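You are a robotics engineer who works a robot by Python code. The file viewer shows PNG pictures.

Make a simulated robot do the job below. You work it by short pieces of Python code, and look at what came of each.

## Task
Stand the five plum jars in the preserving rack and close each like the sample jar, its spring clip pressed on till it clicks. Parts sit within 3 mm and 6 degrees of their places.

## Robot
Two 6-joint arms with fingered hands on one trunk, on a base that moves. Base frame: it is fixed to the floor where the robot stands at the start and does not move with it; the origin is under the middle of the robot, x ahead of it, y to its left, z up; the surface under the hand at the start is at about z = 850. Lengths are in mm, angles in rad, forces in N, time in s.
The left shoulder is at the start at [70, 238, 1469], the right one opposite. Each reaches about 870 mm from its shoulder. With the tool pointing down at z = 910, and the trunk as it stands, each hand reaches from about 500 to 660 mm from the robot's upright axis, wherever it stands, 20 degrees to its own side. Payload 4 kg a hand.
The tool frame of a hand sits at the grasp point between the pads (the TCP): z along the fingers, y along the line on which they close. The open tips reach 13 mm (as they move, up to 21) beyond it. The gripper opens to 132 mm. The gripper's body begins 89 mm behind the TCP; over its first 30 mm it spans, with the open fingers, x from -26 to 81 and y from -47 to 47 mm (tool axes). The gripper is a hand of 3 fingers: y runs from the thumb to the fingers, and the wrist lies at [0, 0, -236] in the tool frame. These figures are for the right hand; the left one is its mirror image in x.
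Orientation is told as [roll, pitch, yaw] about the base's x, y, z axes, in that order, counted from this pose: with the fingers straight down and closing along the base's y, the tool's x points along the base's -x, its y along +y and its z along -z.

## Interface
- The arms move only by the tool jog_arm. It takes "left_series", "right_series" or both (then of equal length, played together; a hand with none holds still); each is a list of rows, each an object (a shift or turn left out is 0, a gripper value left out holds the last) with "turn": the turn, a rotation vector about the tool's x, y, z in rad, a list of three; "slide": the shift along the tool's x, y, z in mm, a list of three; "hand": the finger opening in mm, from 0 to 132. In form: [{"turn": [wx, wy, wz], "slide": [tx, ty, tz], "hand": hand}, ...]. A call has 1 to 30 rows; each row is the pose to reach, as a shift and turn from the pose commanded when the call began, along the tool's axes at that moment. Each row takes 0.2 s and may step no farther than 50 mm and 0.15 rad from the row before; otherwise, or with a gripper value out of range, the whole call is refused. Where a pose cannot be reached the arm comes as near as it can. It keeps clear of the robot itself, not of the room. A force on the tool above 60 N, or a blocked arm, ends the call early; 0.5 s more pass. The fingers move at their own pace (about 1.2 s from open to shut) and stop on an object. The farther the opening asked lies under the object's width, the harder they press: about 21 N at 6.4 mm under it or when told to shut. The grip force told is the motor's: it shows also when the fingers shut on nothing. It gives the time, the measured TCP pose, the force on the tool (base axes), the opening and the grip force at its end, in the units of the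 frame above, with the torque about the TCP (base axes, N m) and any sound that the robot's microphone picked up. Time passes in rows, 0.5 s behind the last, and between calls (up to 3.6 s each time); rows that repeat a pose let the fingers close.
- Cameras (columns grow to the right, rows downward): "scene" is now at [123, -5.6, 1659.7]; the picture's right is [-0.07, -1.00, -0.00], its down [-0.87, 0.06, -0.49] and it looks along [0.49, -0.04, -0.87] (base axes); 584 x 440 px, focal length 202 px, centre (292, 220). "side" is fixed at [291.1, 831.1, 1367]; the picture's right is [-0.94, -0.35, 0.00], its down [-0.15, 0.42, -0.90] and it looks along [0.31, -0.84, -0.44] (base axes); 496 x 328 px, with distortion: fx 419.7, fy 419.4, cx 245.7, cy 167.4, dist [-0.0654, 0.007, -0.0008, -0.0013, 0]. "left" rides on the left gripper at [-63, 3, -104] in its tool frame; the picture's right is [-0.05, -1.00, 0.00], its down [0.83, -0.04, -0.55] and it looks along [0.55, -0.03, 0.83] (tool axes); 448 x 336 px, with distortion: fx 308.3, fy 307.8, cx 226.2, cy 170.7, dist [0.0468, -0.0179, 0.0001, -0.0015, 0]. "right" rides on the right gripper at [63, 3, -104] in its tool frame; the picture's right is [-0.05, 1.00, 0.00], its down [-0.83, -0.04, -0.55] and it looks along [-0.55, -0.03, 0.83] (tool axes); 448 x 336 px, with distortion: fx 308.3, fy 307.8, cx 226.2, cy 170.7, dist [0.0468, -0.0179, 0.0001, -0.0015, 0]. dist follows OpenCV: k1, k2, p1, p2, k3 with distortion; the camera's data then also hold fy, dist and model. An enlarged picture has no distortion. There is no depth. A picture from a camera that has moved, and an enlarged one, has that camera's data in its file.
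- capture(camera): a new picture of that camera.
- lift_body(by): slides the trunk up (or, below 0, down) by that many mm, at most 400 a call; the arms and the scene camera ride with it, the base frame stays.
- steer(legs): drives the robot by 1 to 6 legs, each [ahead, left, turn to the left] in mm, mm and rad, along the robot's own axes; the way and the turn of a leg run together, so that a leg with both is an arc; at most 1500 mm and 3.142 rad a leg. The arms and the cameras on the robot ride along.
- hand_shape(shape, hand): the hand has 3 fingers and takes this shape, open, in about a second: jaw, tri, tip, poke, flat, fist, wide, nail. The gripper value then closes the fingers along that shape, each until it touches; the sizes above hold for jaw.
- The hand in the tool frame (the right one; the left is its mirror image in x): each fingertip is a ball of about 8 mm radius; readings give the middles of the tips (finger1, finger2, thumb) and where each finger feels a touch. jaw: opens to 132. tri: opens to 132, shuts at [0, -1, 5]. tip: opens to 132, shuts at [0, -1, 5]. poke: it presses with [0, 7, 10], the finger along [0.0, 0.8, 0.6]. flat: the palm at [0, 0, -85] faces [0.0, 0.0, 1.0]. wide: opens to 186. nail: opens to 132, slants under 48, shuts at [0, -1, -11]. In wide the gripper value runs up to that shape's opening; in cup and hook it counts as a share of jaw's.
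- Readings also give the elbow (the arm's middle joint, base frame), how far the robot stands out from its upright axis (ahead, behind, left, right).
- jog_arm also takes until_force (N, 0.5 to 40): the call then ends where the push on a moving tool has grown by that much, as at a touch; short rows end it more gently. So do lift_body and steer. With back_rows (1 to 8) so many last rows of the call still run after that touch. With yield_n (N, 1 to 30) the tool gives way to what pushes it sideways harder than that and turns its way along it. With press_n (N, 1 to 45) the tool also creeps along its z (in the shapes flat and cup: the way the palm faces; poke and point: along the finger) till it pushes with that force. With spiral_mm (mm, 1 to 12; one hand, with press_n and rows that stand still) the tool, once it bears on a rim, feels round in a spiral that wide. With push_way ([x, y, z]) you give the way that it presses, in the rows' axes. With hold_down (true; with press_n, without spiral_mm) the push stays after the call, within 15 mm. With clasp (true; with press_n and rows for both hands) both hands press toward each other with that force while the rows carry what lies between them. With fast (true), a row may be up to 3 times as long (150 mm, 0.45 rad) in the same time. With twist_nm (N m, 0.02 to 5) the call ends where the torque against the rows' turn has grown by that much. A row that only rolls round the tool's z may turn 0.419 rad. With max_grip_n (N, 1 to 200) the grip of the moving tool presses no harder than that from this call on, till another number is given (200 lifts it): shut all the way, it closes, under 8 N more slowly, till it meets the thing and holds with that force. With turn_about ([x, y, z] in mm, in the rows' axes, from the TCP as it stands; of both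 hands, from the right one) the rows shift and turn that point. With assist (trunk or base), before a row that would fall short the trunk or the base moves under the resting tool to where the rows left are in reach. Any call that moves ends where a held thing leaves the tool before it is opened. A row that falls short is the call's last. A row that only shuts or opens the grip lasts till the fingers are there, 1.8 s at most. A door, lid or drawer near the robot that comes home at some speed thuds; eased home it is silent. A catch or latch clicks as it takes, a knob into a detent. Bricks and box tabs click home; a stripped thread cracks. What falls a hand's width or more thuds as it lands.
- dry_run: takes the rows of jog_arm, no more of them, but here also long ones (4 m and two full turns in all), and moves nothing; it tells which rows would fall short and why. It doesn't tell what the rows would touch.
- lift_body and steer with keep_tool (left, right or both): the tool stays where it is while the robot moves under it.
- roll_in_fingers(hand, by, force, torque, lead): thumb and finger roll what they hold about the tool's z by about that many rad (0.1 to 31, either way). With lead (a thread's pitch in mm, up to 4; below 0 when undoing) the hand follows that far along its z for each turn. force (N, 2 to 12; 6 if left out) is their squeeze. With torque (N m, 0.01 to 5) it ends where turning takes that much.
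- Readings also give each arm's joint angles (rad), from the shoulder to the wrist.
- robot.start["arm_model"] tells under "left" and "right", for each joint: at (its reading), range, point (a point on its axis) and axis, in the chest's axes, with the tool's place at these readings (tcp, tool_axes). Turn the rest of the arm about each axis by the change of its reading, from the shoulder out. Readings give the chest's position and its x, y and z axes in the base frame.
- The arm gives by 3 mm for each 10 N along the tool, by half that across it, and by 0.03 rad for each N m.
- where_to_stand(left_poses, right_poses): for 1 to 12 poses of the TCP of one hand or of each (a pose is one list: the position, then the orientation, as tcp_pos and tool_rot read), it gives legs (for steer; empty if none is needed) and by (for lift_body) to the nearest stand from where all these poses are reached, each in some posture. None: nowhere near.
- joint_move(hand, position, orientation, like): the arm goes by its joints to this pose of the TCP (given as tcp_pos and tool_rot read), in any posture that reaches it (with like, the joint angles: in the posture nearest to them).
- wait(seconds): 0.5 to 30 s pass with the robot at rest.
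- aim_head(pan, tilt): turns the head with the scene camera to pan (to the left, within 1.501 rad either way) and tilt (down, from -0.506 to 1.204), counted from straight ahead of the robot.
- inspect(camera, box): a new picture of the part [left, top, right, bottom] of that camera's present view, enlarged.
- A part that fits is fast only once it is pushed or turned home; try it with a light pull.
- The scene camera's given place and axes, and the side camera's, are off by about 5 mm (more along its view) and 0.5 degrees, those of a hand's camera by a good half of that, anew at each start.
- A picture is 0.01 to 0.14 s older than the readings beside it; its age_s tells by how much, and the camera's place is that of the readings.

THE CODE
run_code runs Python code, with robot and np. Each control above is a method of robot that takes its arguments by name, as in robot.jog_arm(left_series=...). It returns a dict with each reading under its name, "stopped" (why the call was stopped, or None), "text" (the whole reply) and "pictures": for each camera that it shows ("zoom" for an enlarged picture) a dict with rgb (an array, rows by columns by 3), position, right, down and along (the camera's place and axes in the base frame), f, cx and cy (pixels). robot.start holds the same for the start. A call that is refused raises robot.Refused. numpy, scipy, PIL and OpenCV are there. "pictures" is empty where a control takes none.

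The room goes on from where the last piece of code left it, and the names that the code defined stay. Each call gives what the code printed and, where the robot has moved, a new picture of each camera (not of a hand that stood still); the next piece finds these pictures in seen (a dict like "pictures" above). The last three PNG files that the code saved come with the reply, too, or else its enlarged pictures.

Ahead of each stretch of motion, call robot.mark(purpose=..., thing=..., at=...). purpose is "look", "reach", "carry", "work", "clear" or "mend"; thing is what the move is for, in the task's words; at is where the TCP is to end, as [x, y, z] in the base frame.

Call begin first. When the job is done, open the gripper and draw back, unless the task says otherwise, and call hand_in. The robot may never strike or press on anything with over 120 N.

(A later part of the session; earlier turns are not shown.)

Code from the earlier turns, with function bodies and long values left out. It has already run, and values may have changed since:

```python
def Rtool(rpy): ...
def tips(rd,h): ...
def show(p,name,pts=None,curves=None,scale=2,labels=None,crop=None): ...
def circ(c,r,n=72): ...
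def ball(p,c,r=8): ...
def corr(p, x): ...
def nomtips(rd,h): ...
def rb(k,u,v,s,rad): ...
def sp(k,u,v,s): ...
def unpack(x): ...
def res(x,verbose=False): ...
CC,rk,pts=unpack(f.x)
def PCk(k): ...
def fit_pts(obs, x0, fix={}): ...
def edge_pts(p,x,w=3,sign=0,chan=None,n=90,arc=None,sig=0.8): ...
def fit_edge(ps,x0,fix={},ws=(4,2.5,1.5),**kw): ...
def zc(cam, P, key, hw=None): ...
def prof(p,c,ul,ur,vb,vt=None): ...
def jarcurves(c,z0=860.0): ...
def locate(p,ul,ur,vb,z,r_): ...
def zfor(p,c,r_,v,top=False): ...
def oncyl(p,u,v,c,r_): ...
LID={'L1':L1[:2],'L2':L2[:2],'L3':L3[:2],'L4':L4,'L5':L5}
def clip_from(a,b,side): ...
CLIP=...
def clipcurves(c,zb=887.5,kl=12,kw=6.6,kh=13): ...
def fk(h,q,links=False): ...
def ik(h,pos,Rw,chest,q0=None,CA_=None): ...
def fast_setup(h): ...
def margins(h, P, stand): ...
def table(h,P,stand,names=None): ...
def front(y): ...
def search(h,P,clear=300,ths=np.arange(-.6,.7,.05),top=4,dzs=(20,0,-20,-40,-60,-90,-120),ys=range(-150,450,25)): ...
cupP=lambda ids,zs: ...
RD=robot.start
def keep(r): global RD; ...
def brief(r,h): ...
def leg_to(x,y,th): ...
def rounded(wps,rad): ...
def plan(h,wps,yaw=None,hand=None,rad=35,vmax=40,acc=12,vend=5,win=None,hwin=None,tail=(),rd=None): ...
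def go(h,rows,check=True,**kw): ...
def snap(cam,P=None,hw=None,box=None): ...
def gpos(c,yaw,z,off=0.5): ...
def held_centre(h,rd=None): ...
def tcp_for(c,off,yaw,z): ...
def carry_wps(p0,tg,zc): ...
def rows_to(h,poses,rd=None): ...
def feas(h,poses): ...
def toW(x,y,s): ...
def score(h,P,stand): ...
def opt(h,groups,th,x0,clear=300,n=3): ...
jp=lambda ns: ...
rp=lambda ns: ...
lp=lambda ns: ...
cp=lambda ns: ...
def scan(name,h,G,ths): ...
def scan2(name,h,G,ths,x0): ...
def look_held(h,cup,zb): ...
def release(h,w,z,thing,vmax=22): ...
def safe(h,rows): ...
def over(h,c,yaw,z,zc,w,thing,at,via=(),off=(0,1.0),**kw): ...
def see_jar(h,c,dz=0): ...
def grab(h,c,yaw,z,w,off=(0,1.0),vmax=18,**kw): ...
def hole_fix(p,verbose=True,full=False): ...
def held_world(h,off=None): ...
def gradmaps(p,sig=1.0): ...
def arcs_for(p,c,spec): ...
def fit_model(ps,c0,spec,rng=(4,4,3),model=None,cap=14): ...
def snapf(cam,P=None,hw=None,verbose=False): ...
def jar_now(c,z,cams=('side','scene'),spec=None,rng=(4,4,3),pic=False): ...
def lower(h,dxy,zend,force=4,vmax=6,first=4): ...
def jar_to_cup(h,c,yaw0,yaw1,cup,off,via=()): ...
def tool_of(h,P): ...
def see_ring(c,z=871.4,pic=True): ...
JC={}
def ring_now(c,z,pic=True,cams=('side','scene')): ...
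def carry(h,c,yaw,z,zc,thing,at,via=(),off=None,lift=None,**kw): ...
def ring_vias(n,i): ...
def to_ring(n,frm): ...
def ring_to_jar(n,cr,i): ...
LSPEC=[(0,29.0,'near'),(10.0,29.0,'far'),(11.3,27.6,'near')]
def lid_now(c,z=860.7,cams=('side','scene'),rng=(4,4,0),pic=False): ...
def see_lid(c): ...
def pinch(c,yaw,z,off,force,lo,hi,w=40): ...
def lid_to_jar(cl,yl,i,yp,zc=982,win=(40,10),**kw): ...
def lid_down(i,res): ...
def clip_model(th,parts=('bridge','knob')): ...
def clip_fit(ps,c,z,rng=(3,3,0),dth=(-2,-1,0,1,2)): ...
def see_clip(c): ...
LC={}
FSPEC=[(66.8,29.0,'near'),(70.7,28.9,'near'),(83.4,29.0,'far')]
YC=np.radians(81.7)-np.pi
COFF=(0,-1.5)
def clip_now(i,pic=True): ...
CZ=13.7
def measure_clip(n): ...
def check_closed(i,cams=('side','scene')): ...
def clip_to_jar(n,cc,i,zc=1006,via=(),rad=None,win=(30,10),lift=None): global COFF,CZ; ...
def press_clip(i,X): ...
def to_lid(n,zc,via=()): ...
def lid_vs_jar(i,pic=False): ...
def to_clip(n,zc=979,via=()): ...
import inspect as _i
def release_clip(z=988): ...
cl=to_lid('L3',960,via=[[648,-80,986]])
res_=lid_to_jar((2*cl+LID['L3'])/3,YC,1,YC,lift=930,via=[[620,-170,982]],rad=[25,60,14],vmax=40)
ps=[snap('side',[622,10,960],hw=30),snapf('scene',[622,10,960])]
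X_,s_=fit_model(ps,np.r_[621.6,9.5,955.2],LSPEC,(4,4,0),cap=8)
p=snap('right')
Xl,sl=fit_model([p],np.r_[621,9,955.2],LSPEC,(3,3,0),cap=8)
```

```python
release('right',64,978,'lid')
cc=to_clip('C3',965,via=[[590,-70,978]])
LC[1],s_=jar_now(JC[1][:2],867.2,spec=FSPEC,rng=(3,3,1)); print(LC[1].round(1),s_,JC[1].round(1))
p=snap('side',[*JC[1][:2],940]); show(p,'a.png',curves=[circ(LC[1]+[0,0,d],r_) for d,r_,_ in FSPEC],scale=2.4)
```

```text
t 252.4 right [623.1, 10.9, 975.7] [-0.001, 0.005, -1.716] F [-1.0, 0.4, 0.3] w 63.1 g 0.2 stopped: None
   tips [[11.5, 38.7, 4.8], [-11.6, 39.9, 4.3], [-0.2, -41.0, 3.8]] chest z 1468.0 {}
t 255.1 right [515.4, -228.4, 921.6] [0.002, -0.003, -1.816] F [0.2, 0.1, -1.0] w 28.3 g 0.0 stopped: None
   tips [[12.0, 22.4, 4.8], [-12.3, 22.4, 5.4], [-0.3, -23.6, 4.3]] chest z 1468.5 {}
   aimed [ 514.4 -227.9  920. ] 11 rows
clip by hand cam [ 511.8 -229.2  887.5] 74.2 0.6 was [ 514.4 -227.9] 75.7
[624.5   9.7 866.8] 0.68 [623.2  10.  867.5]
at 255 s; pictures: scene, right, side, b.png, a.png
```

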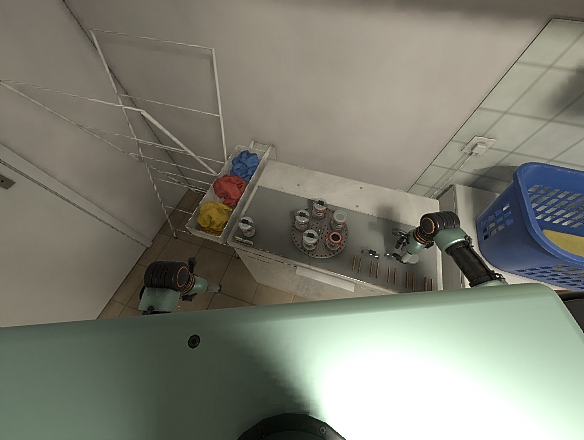

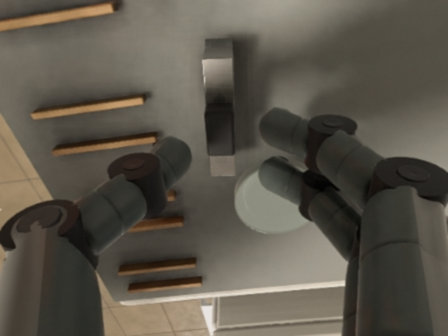

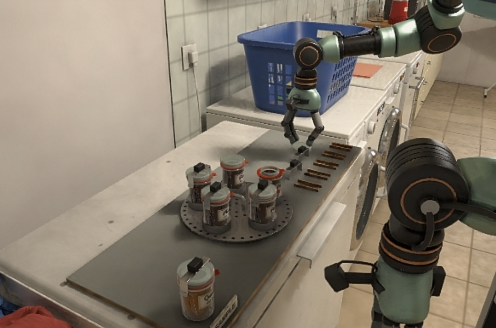

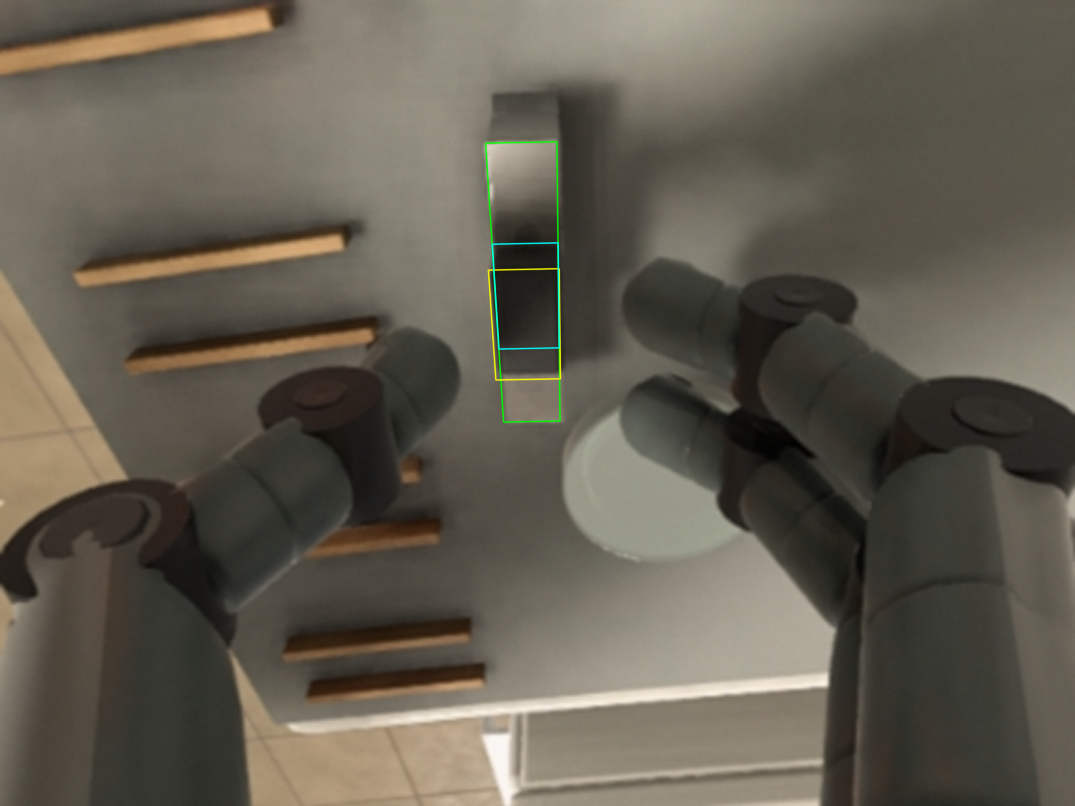

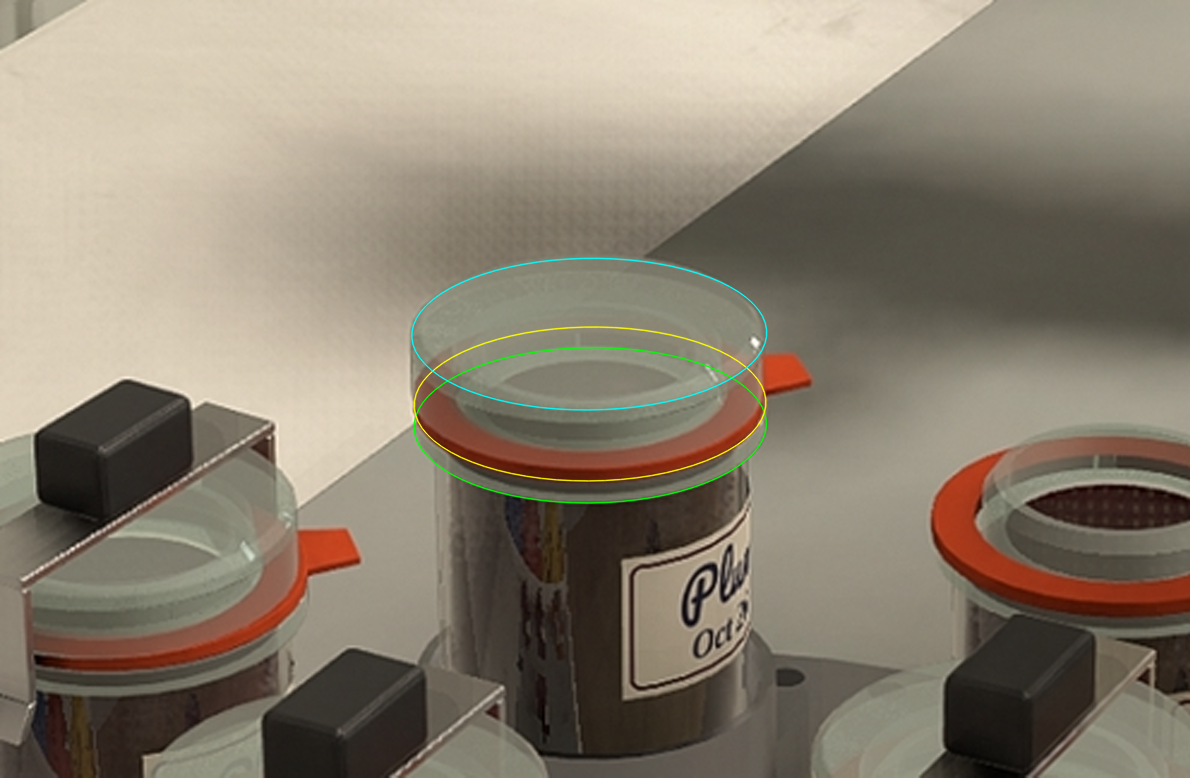

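```python
def clip_to_jar(n,cc,i,zc=1006,via=(),rad=None,win=(30,10),lift=None,zg=901.6):
    global COFF,CZ
    yc=(CLIP[n][2]+cc[2])/2; yc=yc-np.pi if yc>0.5 else yc
    pinch((2*cc[:2]+CLIP[n][:2])/3,yc,zg,(0,0.3),200,3,14,w=0)
    T=np.array(RD['right_fingertips']); COFF=(0,(T[:2,1].mean()+T[2,1])/2*0.7); CZ=zg-887.5-0.7
    carry('right',LC[i][:2],YC,998,zc,'spring clip',966.5,off=COFF,rad=rad or [45,8],vmax=36,acc=9,win=win,via=via,lift=lift)
    assert 3<RD['right_gripper_width']<14
    return clip_now(i)
X,th,s=clip_to_jar('C3',cc,1,zc=1007,lift=975,via=[[565,-115,1007]],rad=[35,50,8])
```

```text
t 258.4 right [512.3, -227.8, 901.6] [-0.002, -0.002, -1.837] F [1.1, 0.3, -0.9] w 10.9 g 20.9 stopped: None
   tips [[11.7, 13.2, 4.9], [-12.4, 12.4, 5.0], [-0.2, -12.6, 3.0]] chest z 1468.5 {'right_touch': [[12.0, 7.7, 5.5], [-11.3, 5.9, 5.5], [0.0, -7.2, 3.2]]}
   aimed [ 512.4 -228.7  901.6]
t 262.2 right [624.9, 7.7, 999.6] [0.007, 0.0, -1.721] F [1.0, -0.5, 0.5] w 10.9 g 20.8 stopped: None
   tips [[12.3, 11.5, 4.9], [-12.4, 12.4, 5.0], [-0.2, -12.6, 3.0]] chest z 1468.2 {'right_touch': [[11.8, 6.9, 5.5], [-10.4, 5.9, 4.6], [-0.3, -6.8, 2.8]]}
   aimed [624.4   9.7 998. ] 14 rows
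   holes 6 shift [1.87 1.45] mad [0.15 0.17]
   clip [624.2   9.3 986.7] 79.4 0.49 readings [625.    7.7 995.6] lid [624.5   9.7 866.8]
at 262 s; pictures: scene, right, side, a.png, c.png, b.png
```

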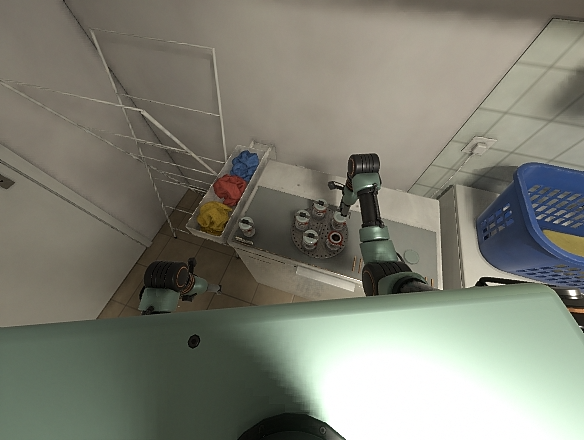

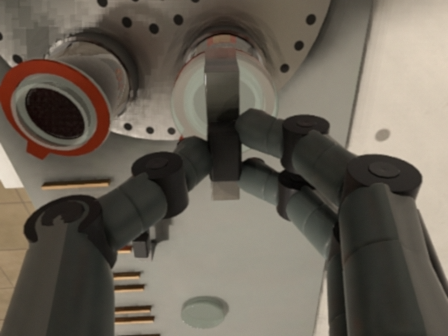

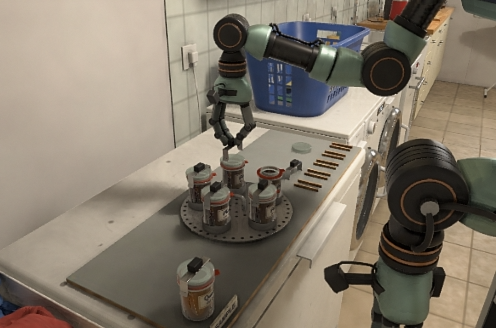

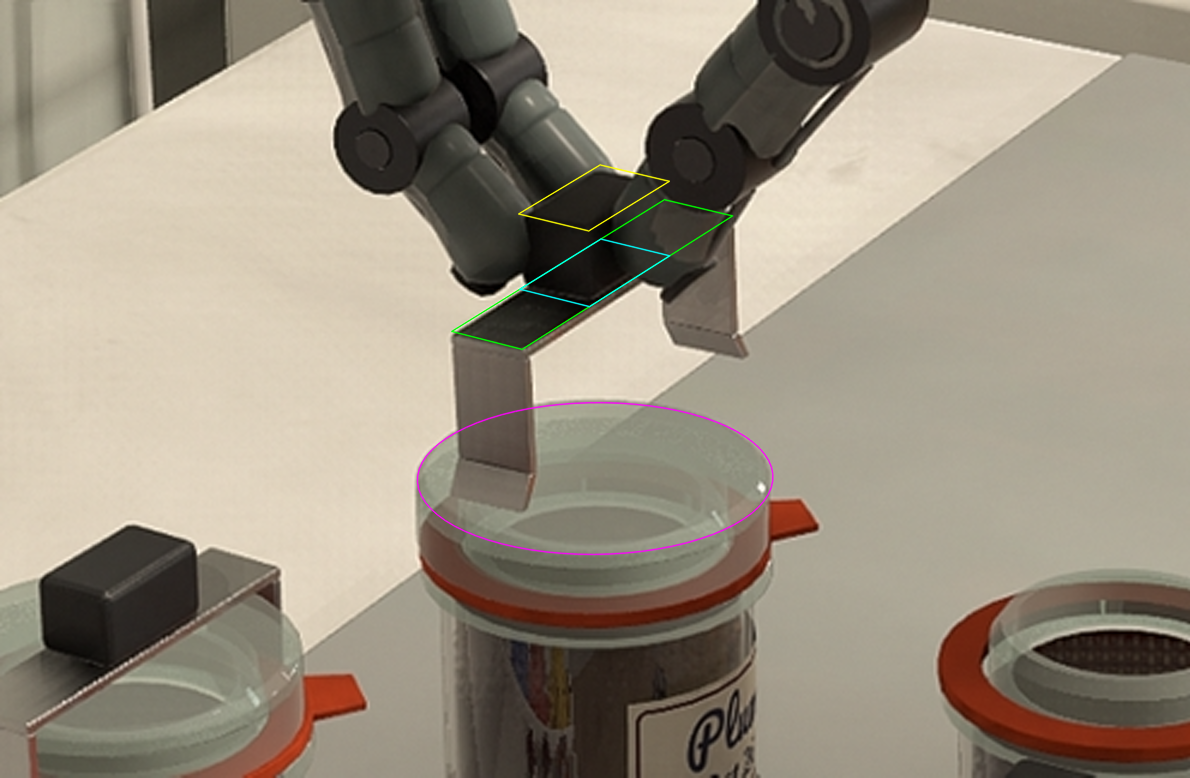

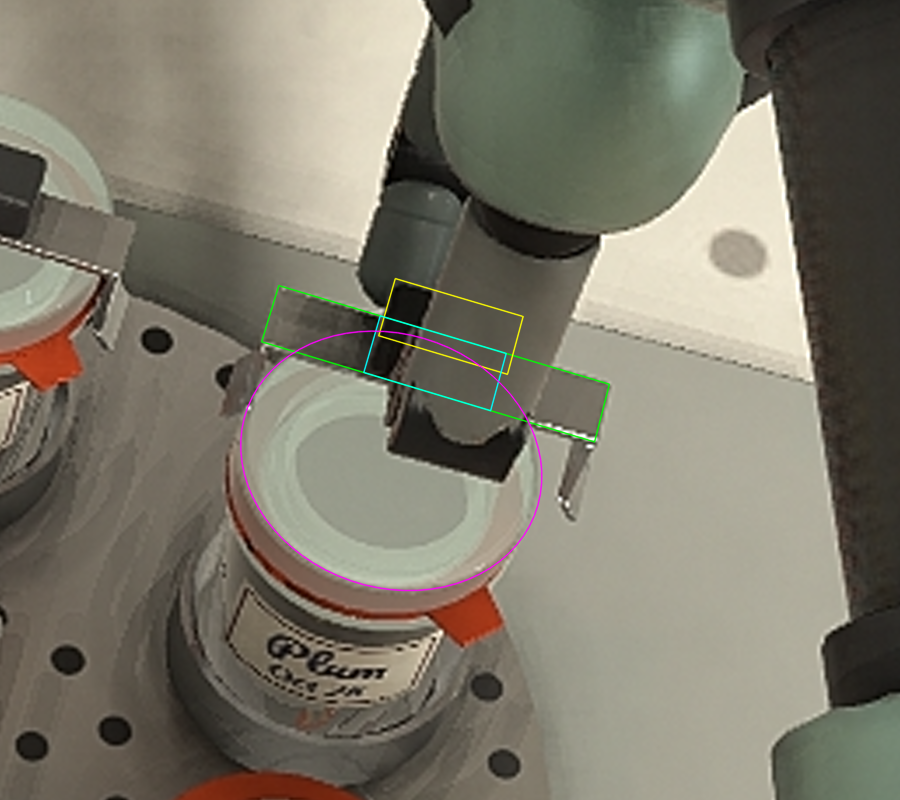

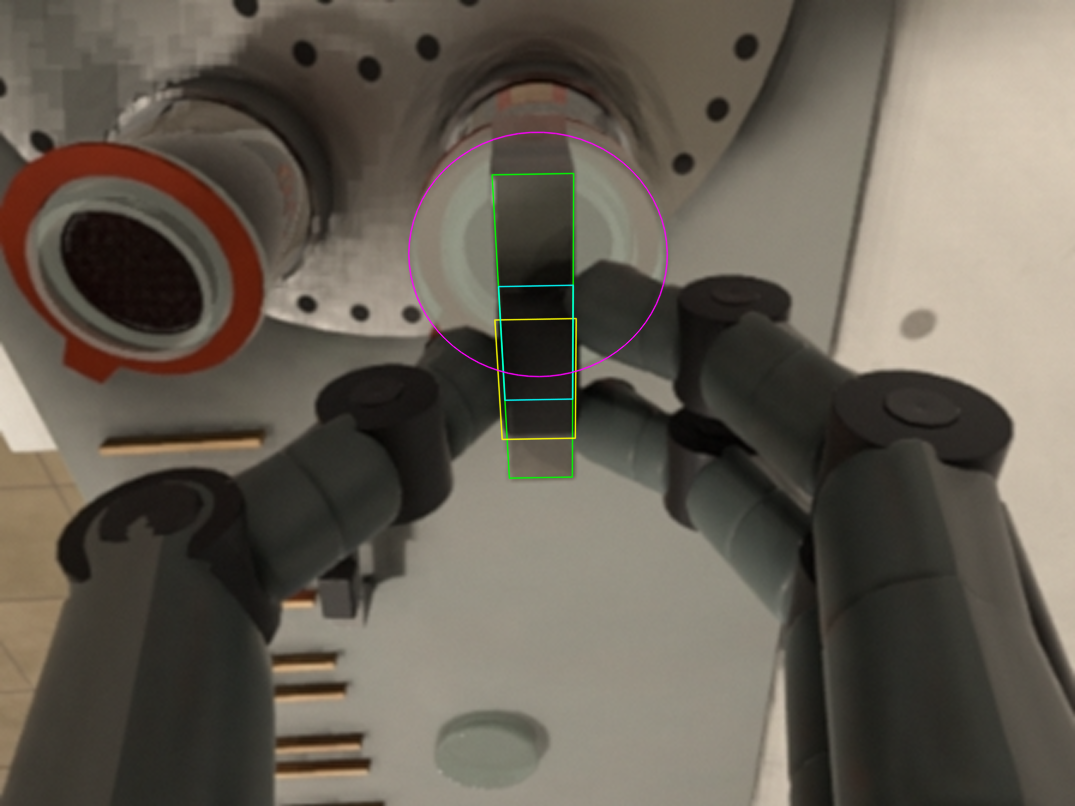

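```python
X,th,s=clip_fit(clip_now.ps,[X[0],X[1],th],X[2],(2,2,2),dth=(-3,-2,-1,0,1,2)); print(X.round(1),np.degrees(th).round(1),s)
def press_clip(i,X,th=None):
    h='right'; p0=np.array(RD['right_tcp_pos']); d=LC[i][:2]-X[:2]; assert np.linalg.norm(d)<6
    seat=p0[2]-(X[2]-954.0); tg=p0[:2]+d
    dy=0.0 if th is None else float(np.clip(np.radians(81.7)-th,-0.06,0.06))
    rows=plan(h,[[tg[0],tg[1],p0[2]-2.5],[tg[0],tg[1],seat-7.5]],rad=2,vmax=4,acc=5)
    for k,row in enumerate(rows): row['turn']=[0,0,-dy*min(1,(k+1)/2)]
    robot.mark(purpose='work',thing='spring clip',at=[float(tg[0]),float(tg[1]),float(seat)])
    r=go(h,rows,check=False,until_force=22); print('   heard:',r.get('heard'),'seat',round(seat,1),'turned',round(np.degrees(dy),1))
    p=snap('side',[*JC[i][:2],945]); show(p,'a.png',scale=2.4)
    return r
r=press_clip(1,X,th)
```

```text
[624.2   9.3 986.7] 79.4 0.49
t 264.7 right [625.7, 8.6, 964.7] [0.011, 0.0, -1.678] F [-2.1, -2.6, 16.0] w 11.6 g 21.2 stopped: None
   tips [[11.9, 11.9, 3.6], [-12.0, 11.2, 5.3], [-0.2, -12.6, 3.0]] chest z 1468.6 {'right_touch': [[11.2, 7.1, 3.5], [-11.2, 6.1, 5.4], [0.2, -8.1, 3.4]], 'heard': 'snap'}
   heard: snap seat 966.9 turned 2.3
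at 265 s; pictures: scene, right, side, a.png
```

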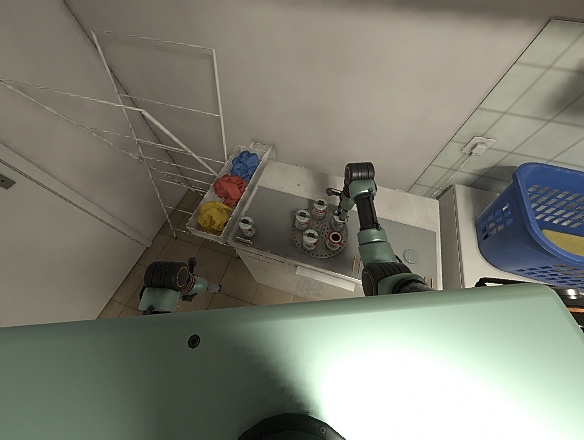

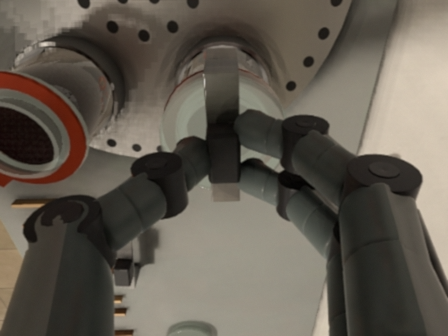

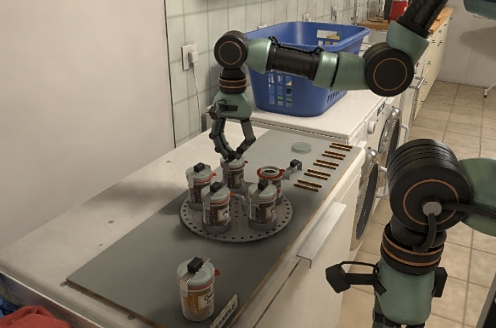

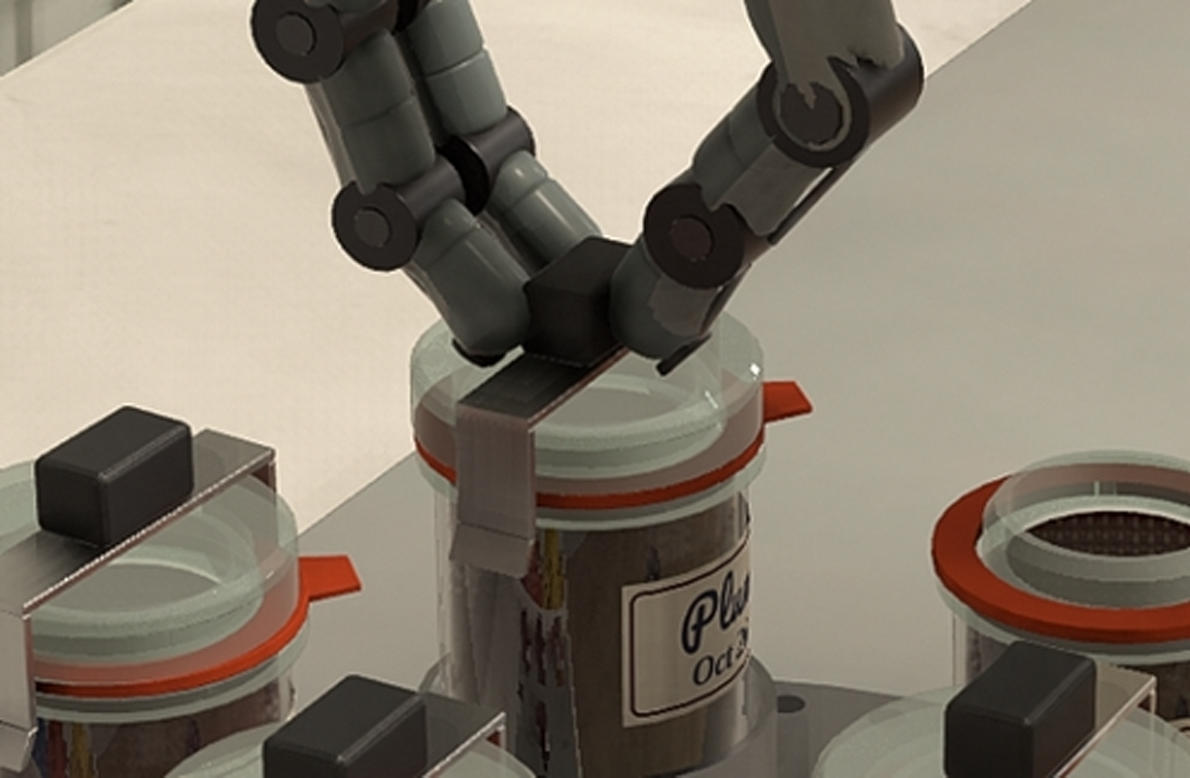

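```python
release_clip(988)
assert RD['right_tcp_pos'][2]>983
cl=to_lid('L1',955,via=[[600,-75,986]])
ps,Xc,thc=check_closed(1)
show(ps[0],'a.png',curves=clipcurves([*Xc[:2],thc],Xc[2]),scale=2.4)
```

```text
t 266.8 right [624.6, 9.2, 988.8] [0.005, -0.003, -1.678] F [1.0, -0.6, -0.1] w 25.8 g 0.1 stopped: None
   tips [[12.6, 19.6, 5.1], [-12.1, 19.9, 4.6], [0.3, -21.2, 4.2]] chest z 1469.1 {}
t 270.1 right [527.0, -300.3, 890.9] [-0.004, 0.004, -1.719] F [-0.4, -0.7, 0.1] w 67.2 g 0.1 stopped: None
   tips [[11.7, 41.2, 5.0], [-11.8, 41.0, 4.2], [0.0, -42.6, 3.0]] chest z 1466.9 {}
   aimed [ 528.5 -300.4  892. ] 14 rows
lid by hand cam [ 528.4 -301.7] 0.8 was [ 529.7 -300.6]
jar 1 centre off cup [0.5 0.5] z0 866.8 0.65 | clip off jar [ 0.6 -0.1] height 87.2 yaw 83.2 0.74
at 270 s; pictures: scene, right, side, b.png, a.png
```

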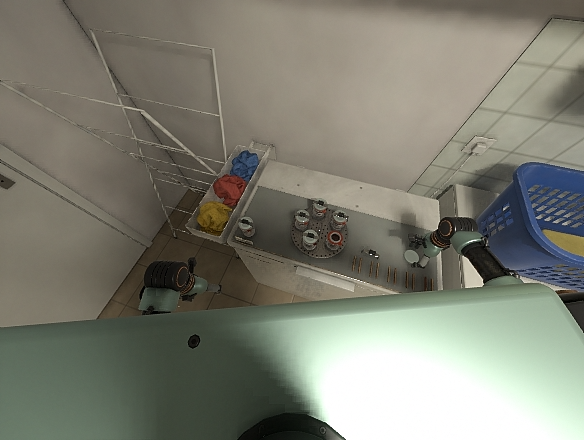

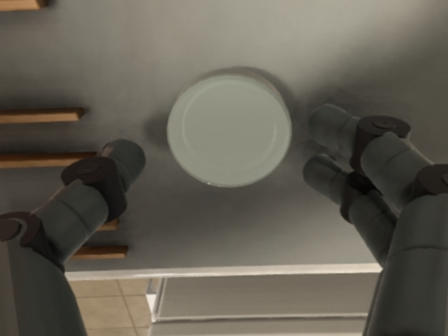

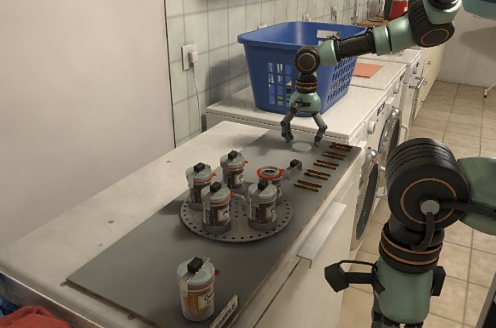

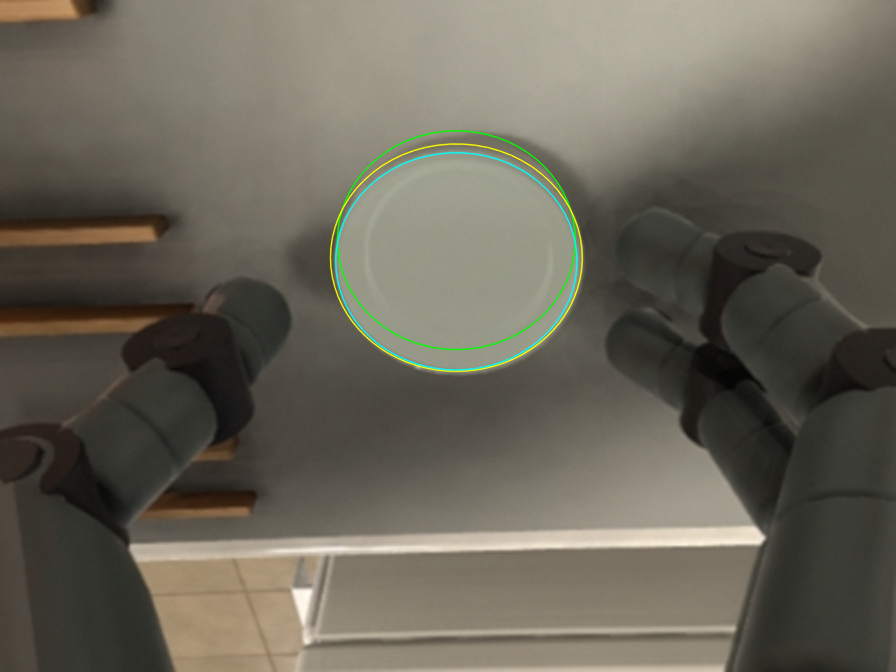

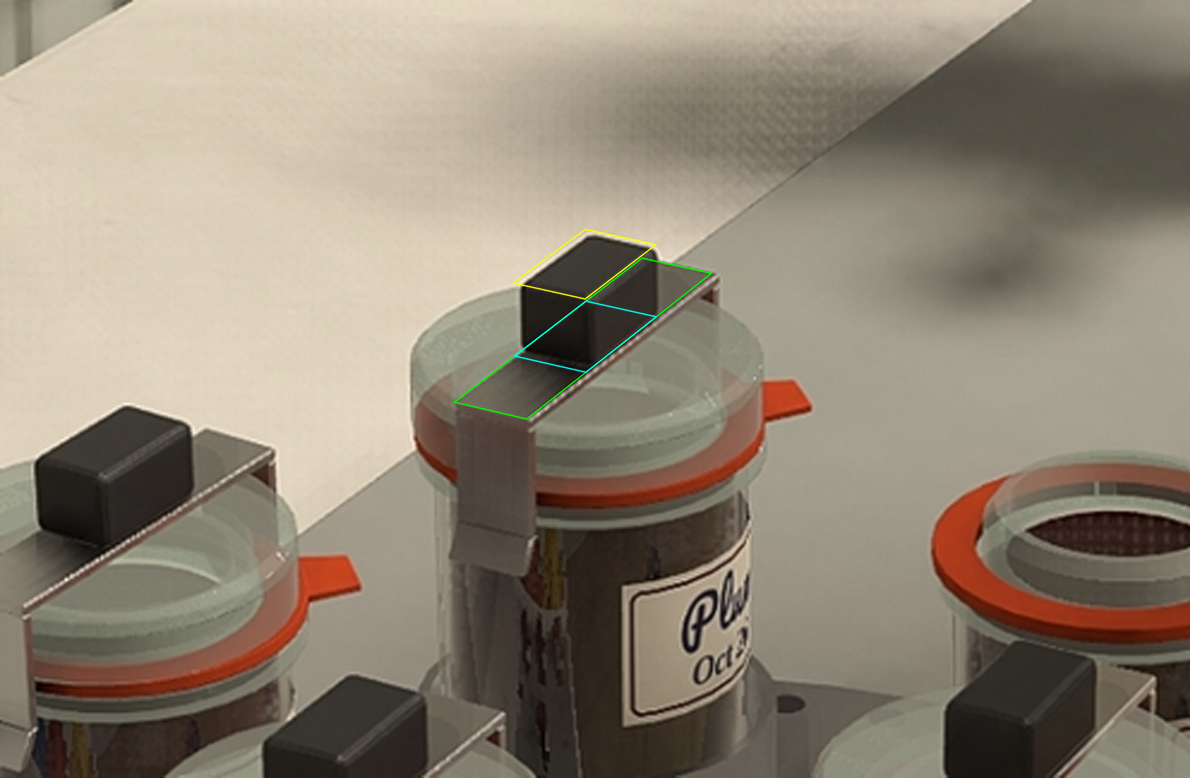

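```python
res_=lid_to_jar((2*cl+LID['L1'])/3,YC,2,YC,lift=935,via=[[529,-160,982]],rad=[25,60,14],vmax=40)
```

```text
t 272.3 right [529.0, -301.4, 876.1] [0.007, -0.001, -1.708] F [0.2, -0.3, 0.0] w 52.0 g 8.1 stopped: None
   tips [[12.0, 34.5, 5.3], [-12.7, 33.0, 3.9], [-1.1, -34.9, 3.7]] chest z 1466.9 {'right_touch': [[9.9, 28.4, 4.9], [-10.2, 28.4, 6.2], [0.7, -27.7, 4.9]]}
   aimed [ 527.7 -301.1  875. ]
t 275.5 right [531.6, 3.9, 982.5] [0.0, -0.002, -1.713] F [0.1, 0.0, 1.6] w 35.3 g 8.3 stopped: stopped in row 14 (right hand): the held thing left the tool; the commanded pose is now the measured one
   tips [[12.7, 24.2, 4.4], [-12.2, 24.6, 4.0], [-0.1, -23.2, 3.3]] chest z 1466.9 {}
   aimed [528.   22.6 969. ] 15 rows
Traceback (most recent call last):
  File "code100", line 1, in <module>
    res_=lid_to_jar((2*cl+LID['L1'])/3,YC,2,YC,lift=935,via=[[529,-160,982]],rad=[25,60,14],vmax=40)
  File "code70", line 7, in lid_to_jar
    assert 48<RD['right_gripper_width']<55
           ^^^^^^^^^^^^^^^^^^^^^^^^^^^^^^^
AssertionError
at 276 s; pictures: scene, right, side
```

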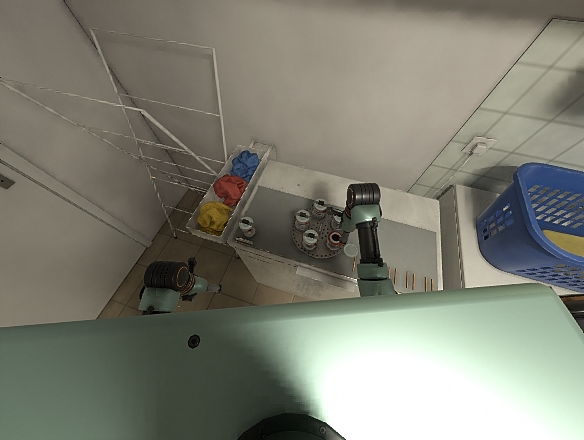

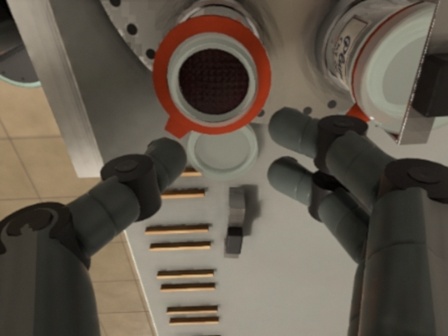

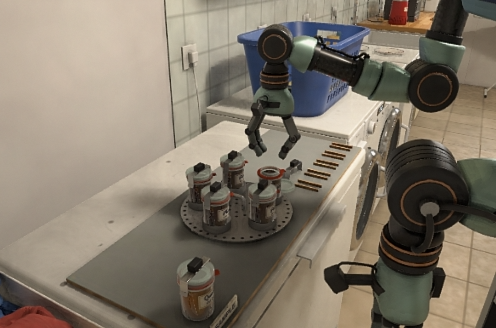

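```python
print(RD.get('heard'), RD['stopped'])
p=snap('scene',[505,-55,865],hw=49); show(p,'a.png',scale=2.2)
p=snap('side',[505,-55,865],hw=42); show(p,'b.png',scale=2.4)
p=snap('right',[505,-55,865],hw=75); show(p,'c.png',scale=2.4)
```

```text
None stopped in row 14 (right hand): the held thing left the tool; the commanded pose is now the measured one
at 276 s; pictures: a.png, b.png, c.png
```

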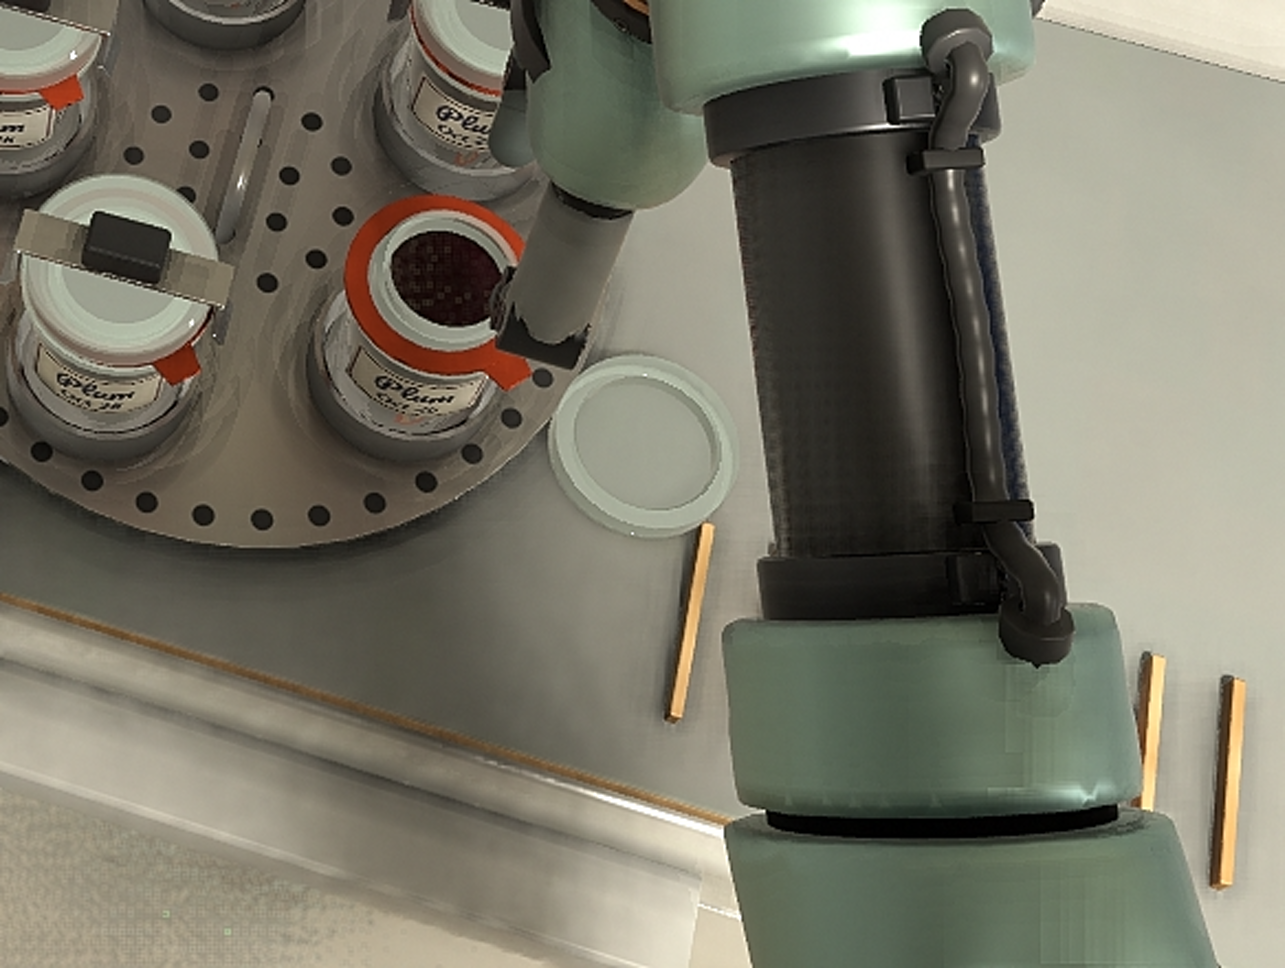

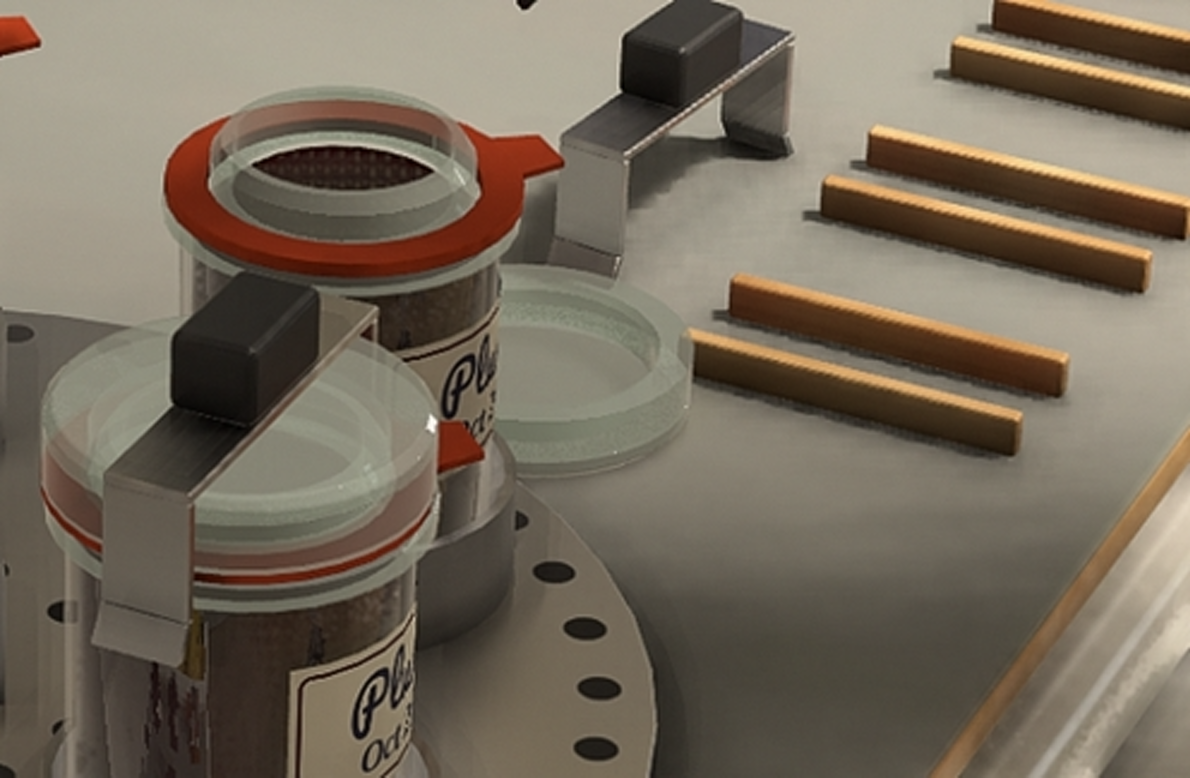

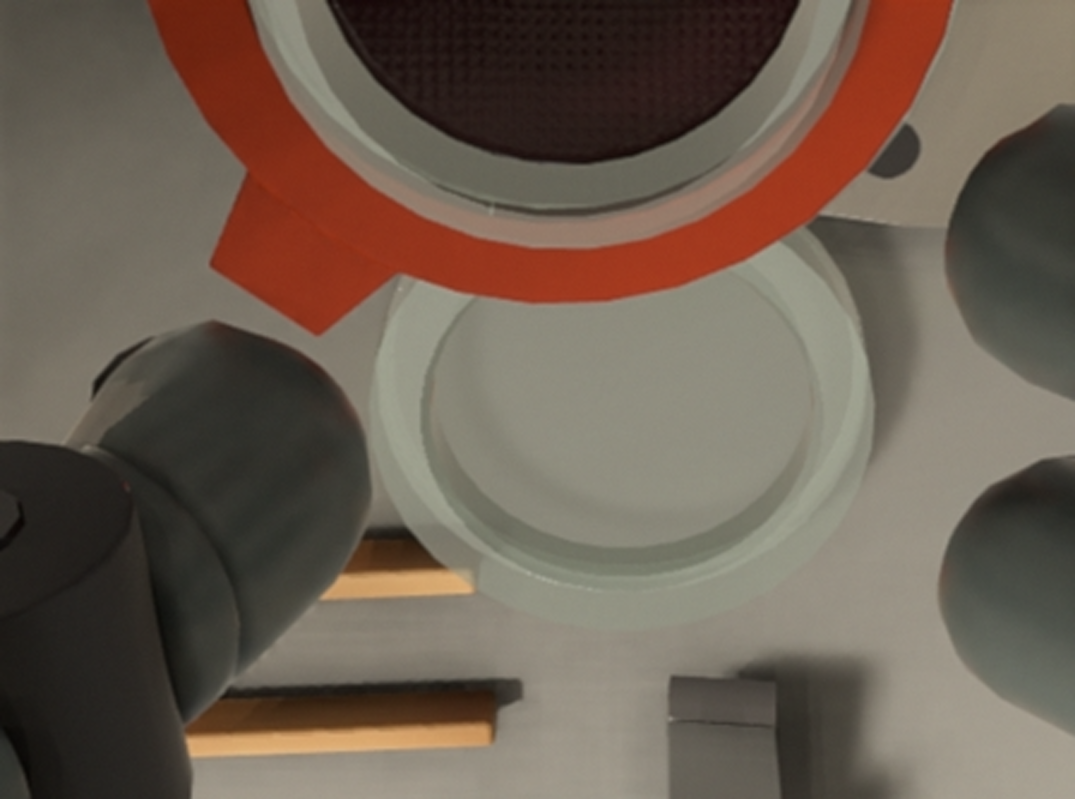

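```python
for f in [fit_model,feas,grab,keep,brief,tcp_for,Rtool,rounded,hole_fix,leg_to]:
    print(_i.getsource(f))
import json; print(json.dumps(robot.start['arm_model']))
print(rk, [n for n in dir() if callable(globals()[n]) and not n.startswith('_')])
```

```text
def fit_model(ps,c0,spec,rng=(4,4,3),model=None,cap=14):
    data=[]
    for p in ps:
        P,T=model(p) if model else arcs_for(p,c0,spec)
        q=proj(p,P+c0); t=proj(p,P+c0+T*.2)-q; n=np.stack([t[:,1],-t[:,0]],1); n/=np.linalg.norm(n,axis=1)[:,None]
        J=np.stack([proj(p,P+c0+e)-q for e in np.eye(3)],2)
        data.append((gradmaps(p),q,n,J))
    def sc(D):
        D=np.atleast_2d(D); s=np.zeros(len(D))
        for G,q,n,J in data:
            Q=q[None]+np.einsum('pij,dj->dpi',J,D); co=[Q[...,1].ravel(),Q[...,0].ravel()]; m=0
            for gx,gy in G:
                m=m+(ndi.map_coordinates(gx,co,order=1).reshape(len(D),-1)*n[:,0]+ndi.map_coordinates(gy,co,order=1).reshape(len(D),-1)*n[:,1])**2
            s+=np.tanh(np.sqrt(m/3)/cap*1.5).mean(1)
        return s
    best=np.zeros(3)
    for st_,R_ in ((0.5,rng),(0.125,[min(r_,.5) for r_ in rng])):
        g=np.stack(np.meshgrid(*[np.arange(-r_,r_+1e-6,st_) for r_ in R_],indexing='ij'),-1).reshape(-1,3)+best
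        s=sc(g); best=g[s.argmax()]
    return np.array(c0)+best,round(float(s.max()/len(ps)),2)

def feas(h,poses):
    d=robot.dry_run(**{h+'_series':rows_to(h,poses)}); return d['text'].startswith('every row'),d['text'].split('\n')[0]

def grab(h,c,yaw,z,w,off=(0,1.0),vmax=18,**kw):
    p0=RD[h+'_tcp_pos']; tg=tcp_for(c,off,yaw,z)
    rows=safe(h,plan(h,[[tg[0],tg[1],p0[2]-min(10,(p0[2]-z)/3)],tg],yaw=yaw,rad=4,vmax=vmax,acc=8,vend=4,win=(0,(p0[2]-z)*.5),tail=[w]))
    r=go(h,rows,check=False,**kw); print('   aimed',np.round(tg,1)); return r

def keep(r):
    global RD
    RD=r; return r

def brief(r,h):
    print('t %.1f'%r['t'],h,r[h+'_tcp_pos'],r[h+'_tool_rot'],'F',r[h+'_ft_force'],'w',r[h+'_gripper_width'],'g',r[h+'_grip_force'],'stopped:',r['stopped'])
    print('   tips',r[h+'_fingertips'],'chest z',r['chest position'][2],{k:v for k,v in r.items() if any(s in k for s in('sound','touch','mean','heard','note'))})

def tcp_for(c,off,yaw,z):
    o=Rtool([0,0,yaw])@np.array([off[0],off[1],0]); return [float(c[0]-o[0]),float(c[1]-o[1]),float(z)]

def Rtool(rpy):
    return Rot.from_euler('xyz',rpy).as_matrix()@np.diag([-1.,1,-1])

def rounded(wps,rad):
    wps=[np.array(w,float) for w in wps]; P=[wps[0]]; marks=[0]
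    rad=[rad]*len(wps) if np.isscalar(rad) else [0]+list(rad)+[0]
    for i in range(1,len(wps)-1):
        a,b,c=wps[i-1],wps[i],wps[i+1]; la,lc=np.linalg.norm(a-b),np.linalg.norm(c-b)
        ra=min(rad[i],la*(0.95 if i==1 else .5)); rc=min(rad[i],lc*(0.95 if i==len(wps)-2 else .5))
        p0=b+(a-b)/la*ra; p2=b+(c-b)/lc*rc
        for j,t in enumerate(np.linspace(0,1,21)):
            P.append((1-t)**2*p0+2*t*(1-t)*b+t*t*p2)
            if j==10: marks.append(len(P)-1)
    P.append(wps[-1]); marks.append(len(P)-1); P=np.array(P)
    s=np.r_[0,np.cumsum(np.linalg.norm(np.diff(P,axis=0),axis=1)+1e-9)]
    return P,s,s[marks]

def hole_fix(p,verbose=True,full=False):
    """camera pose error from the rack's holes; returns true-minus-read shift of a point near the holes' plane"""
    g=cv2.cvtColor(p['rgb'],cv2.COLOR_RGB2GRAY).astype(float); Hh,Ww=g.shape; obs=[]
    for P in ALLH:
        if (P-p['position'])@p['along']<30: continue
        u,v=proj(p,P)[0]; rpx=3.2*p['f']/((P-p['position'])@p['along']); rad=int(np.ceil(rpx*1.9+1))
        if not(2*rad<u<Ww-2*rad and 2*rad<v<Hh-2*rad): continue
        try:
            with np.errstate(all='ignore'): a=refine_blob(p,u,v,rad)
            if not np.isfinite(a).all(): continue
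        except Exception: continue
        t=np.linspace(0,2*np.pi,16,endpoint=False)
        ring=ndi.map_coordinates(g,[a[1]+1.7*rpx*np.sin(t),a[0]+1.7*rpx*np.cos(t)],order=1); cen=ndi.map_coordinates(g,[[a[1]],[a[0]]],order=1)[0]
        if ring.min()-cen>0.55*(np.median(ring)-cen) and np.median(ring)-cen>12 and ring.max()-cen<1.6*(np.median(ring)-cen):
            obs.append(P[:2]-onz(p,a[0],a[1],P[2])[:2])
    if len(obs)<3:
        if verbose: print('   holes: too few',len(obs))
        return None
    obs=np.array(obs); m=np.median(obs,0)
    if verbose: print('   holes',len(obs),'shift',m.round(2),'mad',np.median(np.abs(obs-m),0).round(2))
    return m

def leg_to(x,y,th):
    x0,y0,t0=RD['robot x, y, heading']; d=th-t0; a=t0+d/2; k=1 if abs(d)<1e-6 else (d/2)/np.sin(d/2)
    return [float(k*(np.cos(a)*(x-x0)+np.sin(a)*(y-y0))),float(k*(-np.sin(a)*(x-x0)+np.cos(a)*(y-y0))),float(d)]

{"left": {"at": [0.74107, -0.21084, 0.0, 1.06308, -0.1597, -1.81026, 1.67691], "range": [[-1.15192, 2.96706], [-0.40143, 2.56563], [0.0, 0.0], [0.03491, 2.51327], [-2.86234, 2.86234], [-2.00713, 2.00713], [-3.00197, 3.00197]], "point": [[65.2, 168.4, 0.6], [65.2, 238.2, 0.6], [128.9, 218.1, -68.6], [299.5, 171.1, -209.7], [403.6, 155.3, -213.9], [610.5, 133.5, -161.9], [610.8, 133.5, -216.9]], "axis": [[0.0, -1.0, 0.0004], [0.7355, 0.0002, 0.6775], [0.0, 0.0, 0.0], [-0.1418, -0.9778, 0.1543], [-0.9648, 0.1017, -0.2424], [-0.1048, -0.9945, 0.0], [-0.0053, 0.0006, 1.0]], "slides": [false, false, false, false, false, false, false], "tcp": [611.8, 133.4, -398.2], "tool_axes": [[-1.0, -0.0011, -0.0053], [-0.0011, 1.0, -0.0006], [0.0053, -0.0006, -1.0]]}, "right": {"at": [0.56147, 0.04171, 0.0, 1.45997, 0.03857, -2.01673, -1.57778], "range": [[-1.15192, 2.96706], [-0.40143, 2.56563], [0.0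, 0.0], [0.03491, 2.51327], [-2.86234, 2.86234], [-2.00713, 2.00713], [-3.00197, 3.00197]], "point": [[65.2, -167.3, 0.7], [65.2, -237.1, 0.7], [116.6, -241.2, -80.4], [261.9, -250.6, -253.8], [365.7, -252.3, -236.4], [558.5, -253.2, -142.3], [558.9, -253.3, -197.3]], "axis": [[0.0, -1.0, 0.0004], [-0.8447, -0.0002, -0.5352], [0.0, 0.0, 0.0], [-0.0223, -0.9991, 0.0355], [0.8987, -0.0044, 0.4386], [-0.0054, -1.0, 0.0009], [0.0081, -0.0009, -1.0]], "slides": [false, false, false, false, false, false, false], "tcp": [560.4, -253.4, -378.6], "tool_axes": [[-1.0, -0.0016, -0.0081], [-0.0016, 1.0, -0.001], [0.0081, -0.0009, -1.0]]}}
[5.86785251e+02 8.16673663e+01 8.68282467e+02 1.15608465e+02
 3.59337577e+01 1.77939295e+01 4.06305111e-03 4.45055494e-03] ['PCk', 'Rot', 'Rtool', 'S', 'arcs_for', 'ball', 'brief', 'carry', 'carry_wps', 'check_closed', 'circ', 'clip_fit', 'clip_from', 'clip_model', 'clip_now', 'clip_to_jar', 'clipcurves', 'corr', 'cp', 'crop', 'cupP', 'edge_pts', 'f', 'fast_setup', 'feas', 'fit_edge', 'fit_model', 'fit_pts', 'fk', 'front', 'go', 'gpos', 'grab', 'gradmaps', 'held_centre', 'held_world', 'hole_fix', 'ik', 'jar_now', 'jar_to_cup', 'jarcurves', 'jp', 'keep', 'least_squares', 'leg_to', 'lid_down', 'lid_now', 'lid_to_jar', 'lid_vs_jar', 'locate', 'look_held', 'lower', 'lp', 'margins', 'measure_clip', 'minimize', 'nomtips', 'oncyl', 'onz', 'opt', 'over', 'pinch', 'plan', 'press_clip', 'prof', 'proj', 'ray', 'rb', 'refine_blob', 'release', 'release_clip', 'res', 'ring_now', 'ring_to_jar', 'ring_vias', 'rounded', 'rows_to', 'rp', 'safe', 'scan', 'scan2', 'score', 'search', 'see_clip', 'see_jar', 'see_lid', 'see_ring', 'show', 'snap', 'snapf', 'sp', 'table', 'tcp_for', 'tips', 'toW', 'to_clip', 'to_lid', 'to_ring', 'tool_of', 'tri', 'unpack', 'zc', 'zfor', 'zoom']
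at 276 s; pictures: none, as the robot has not moved
```

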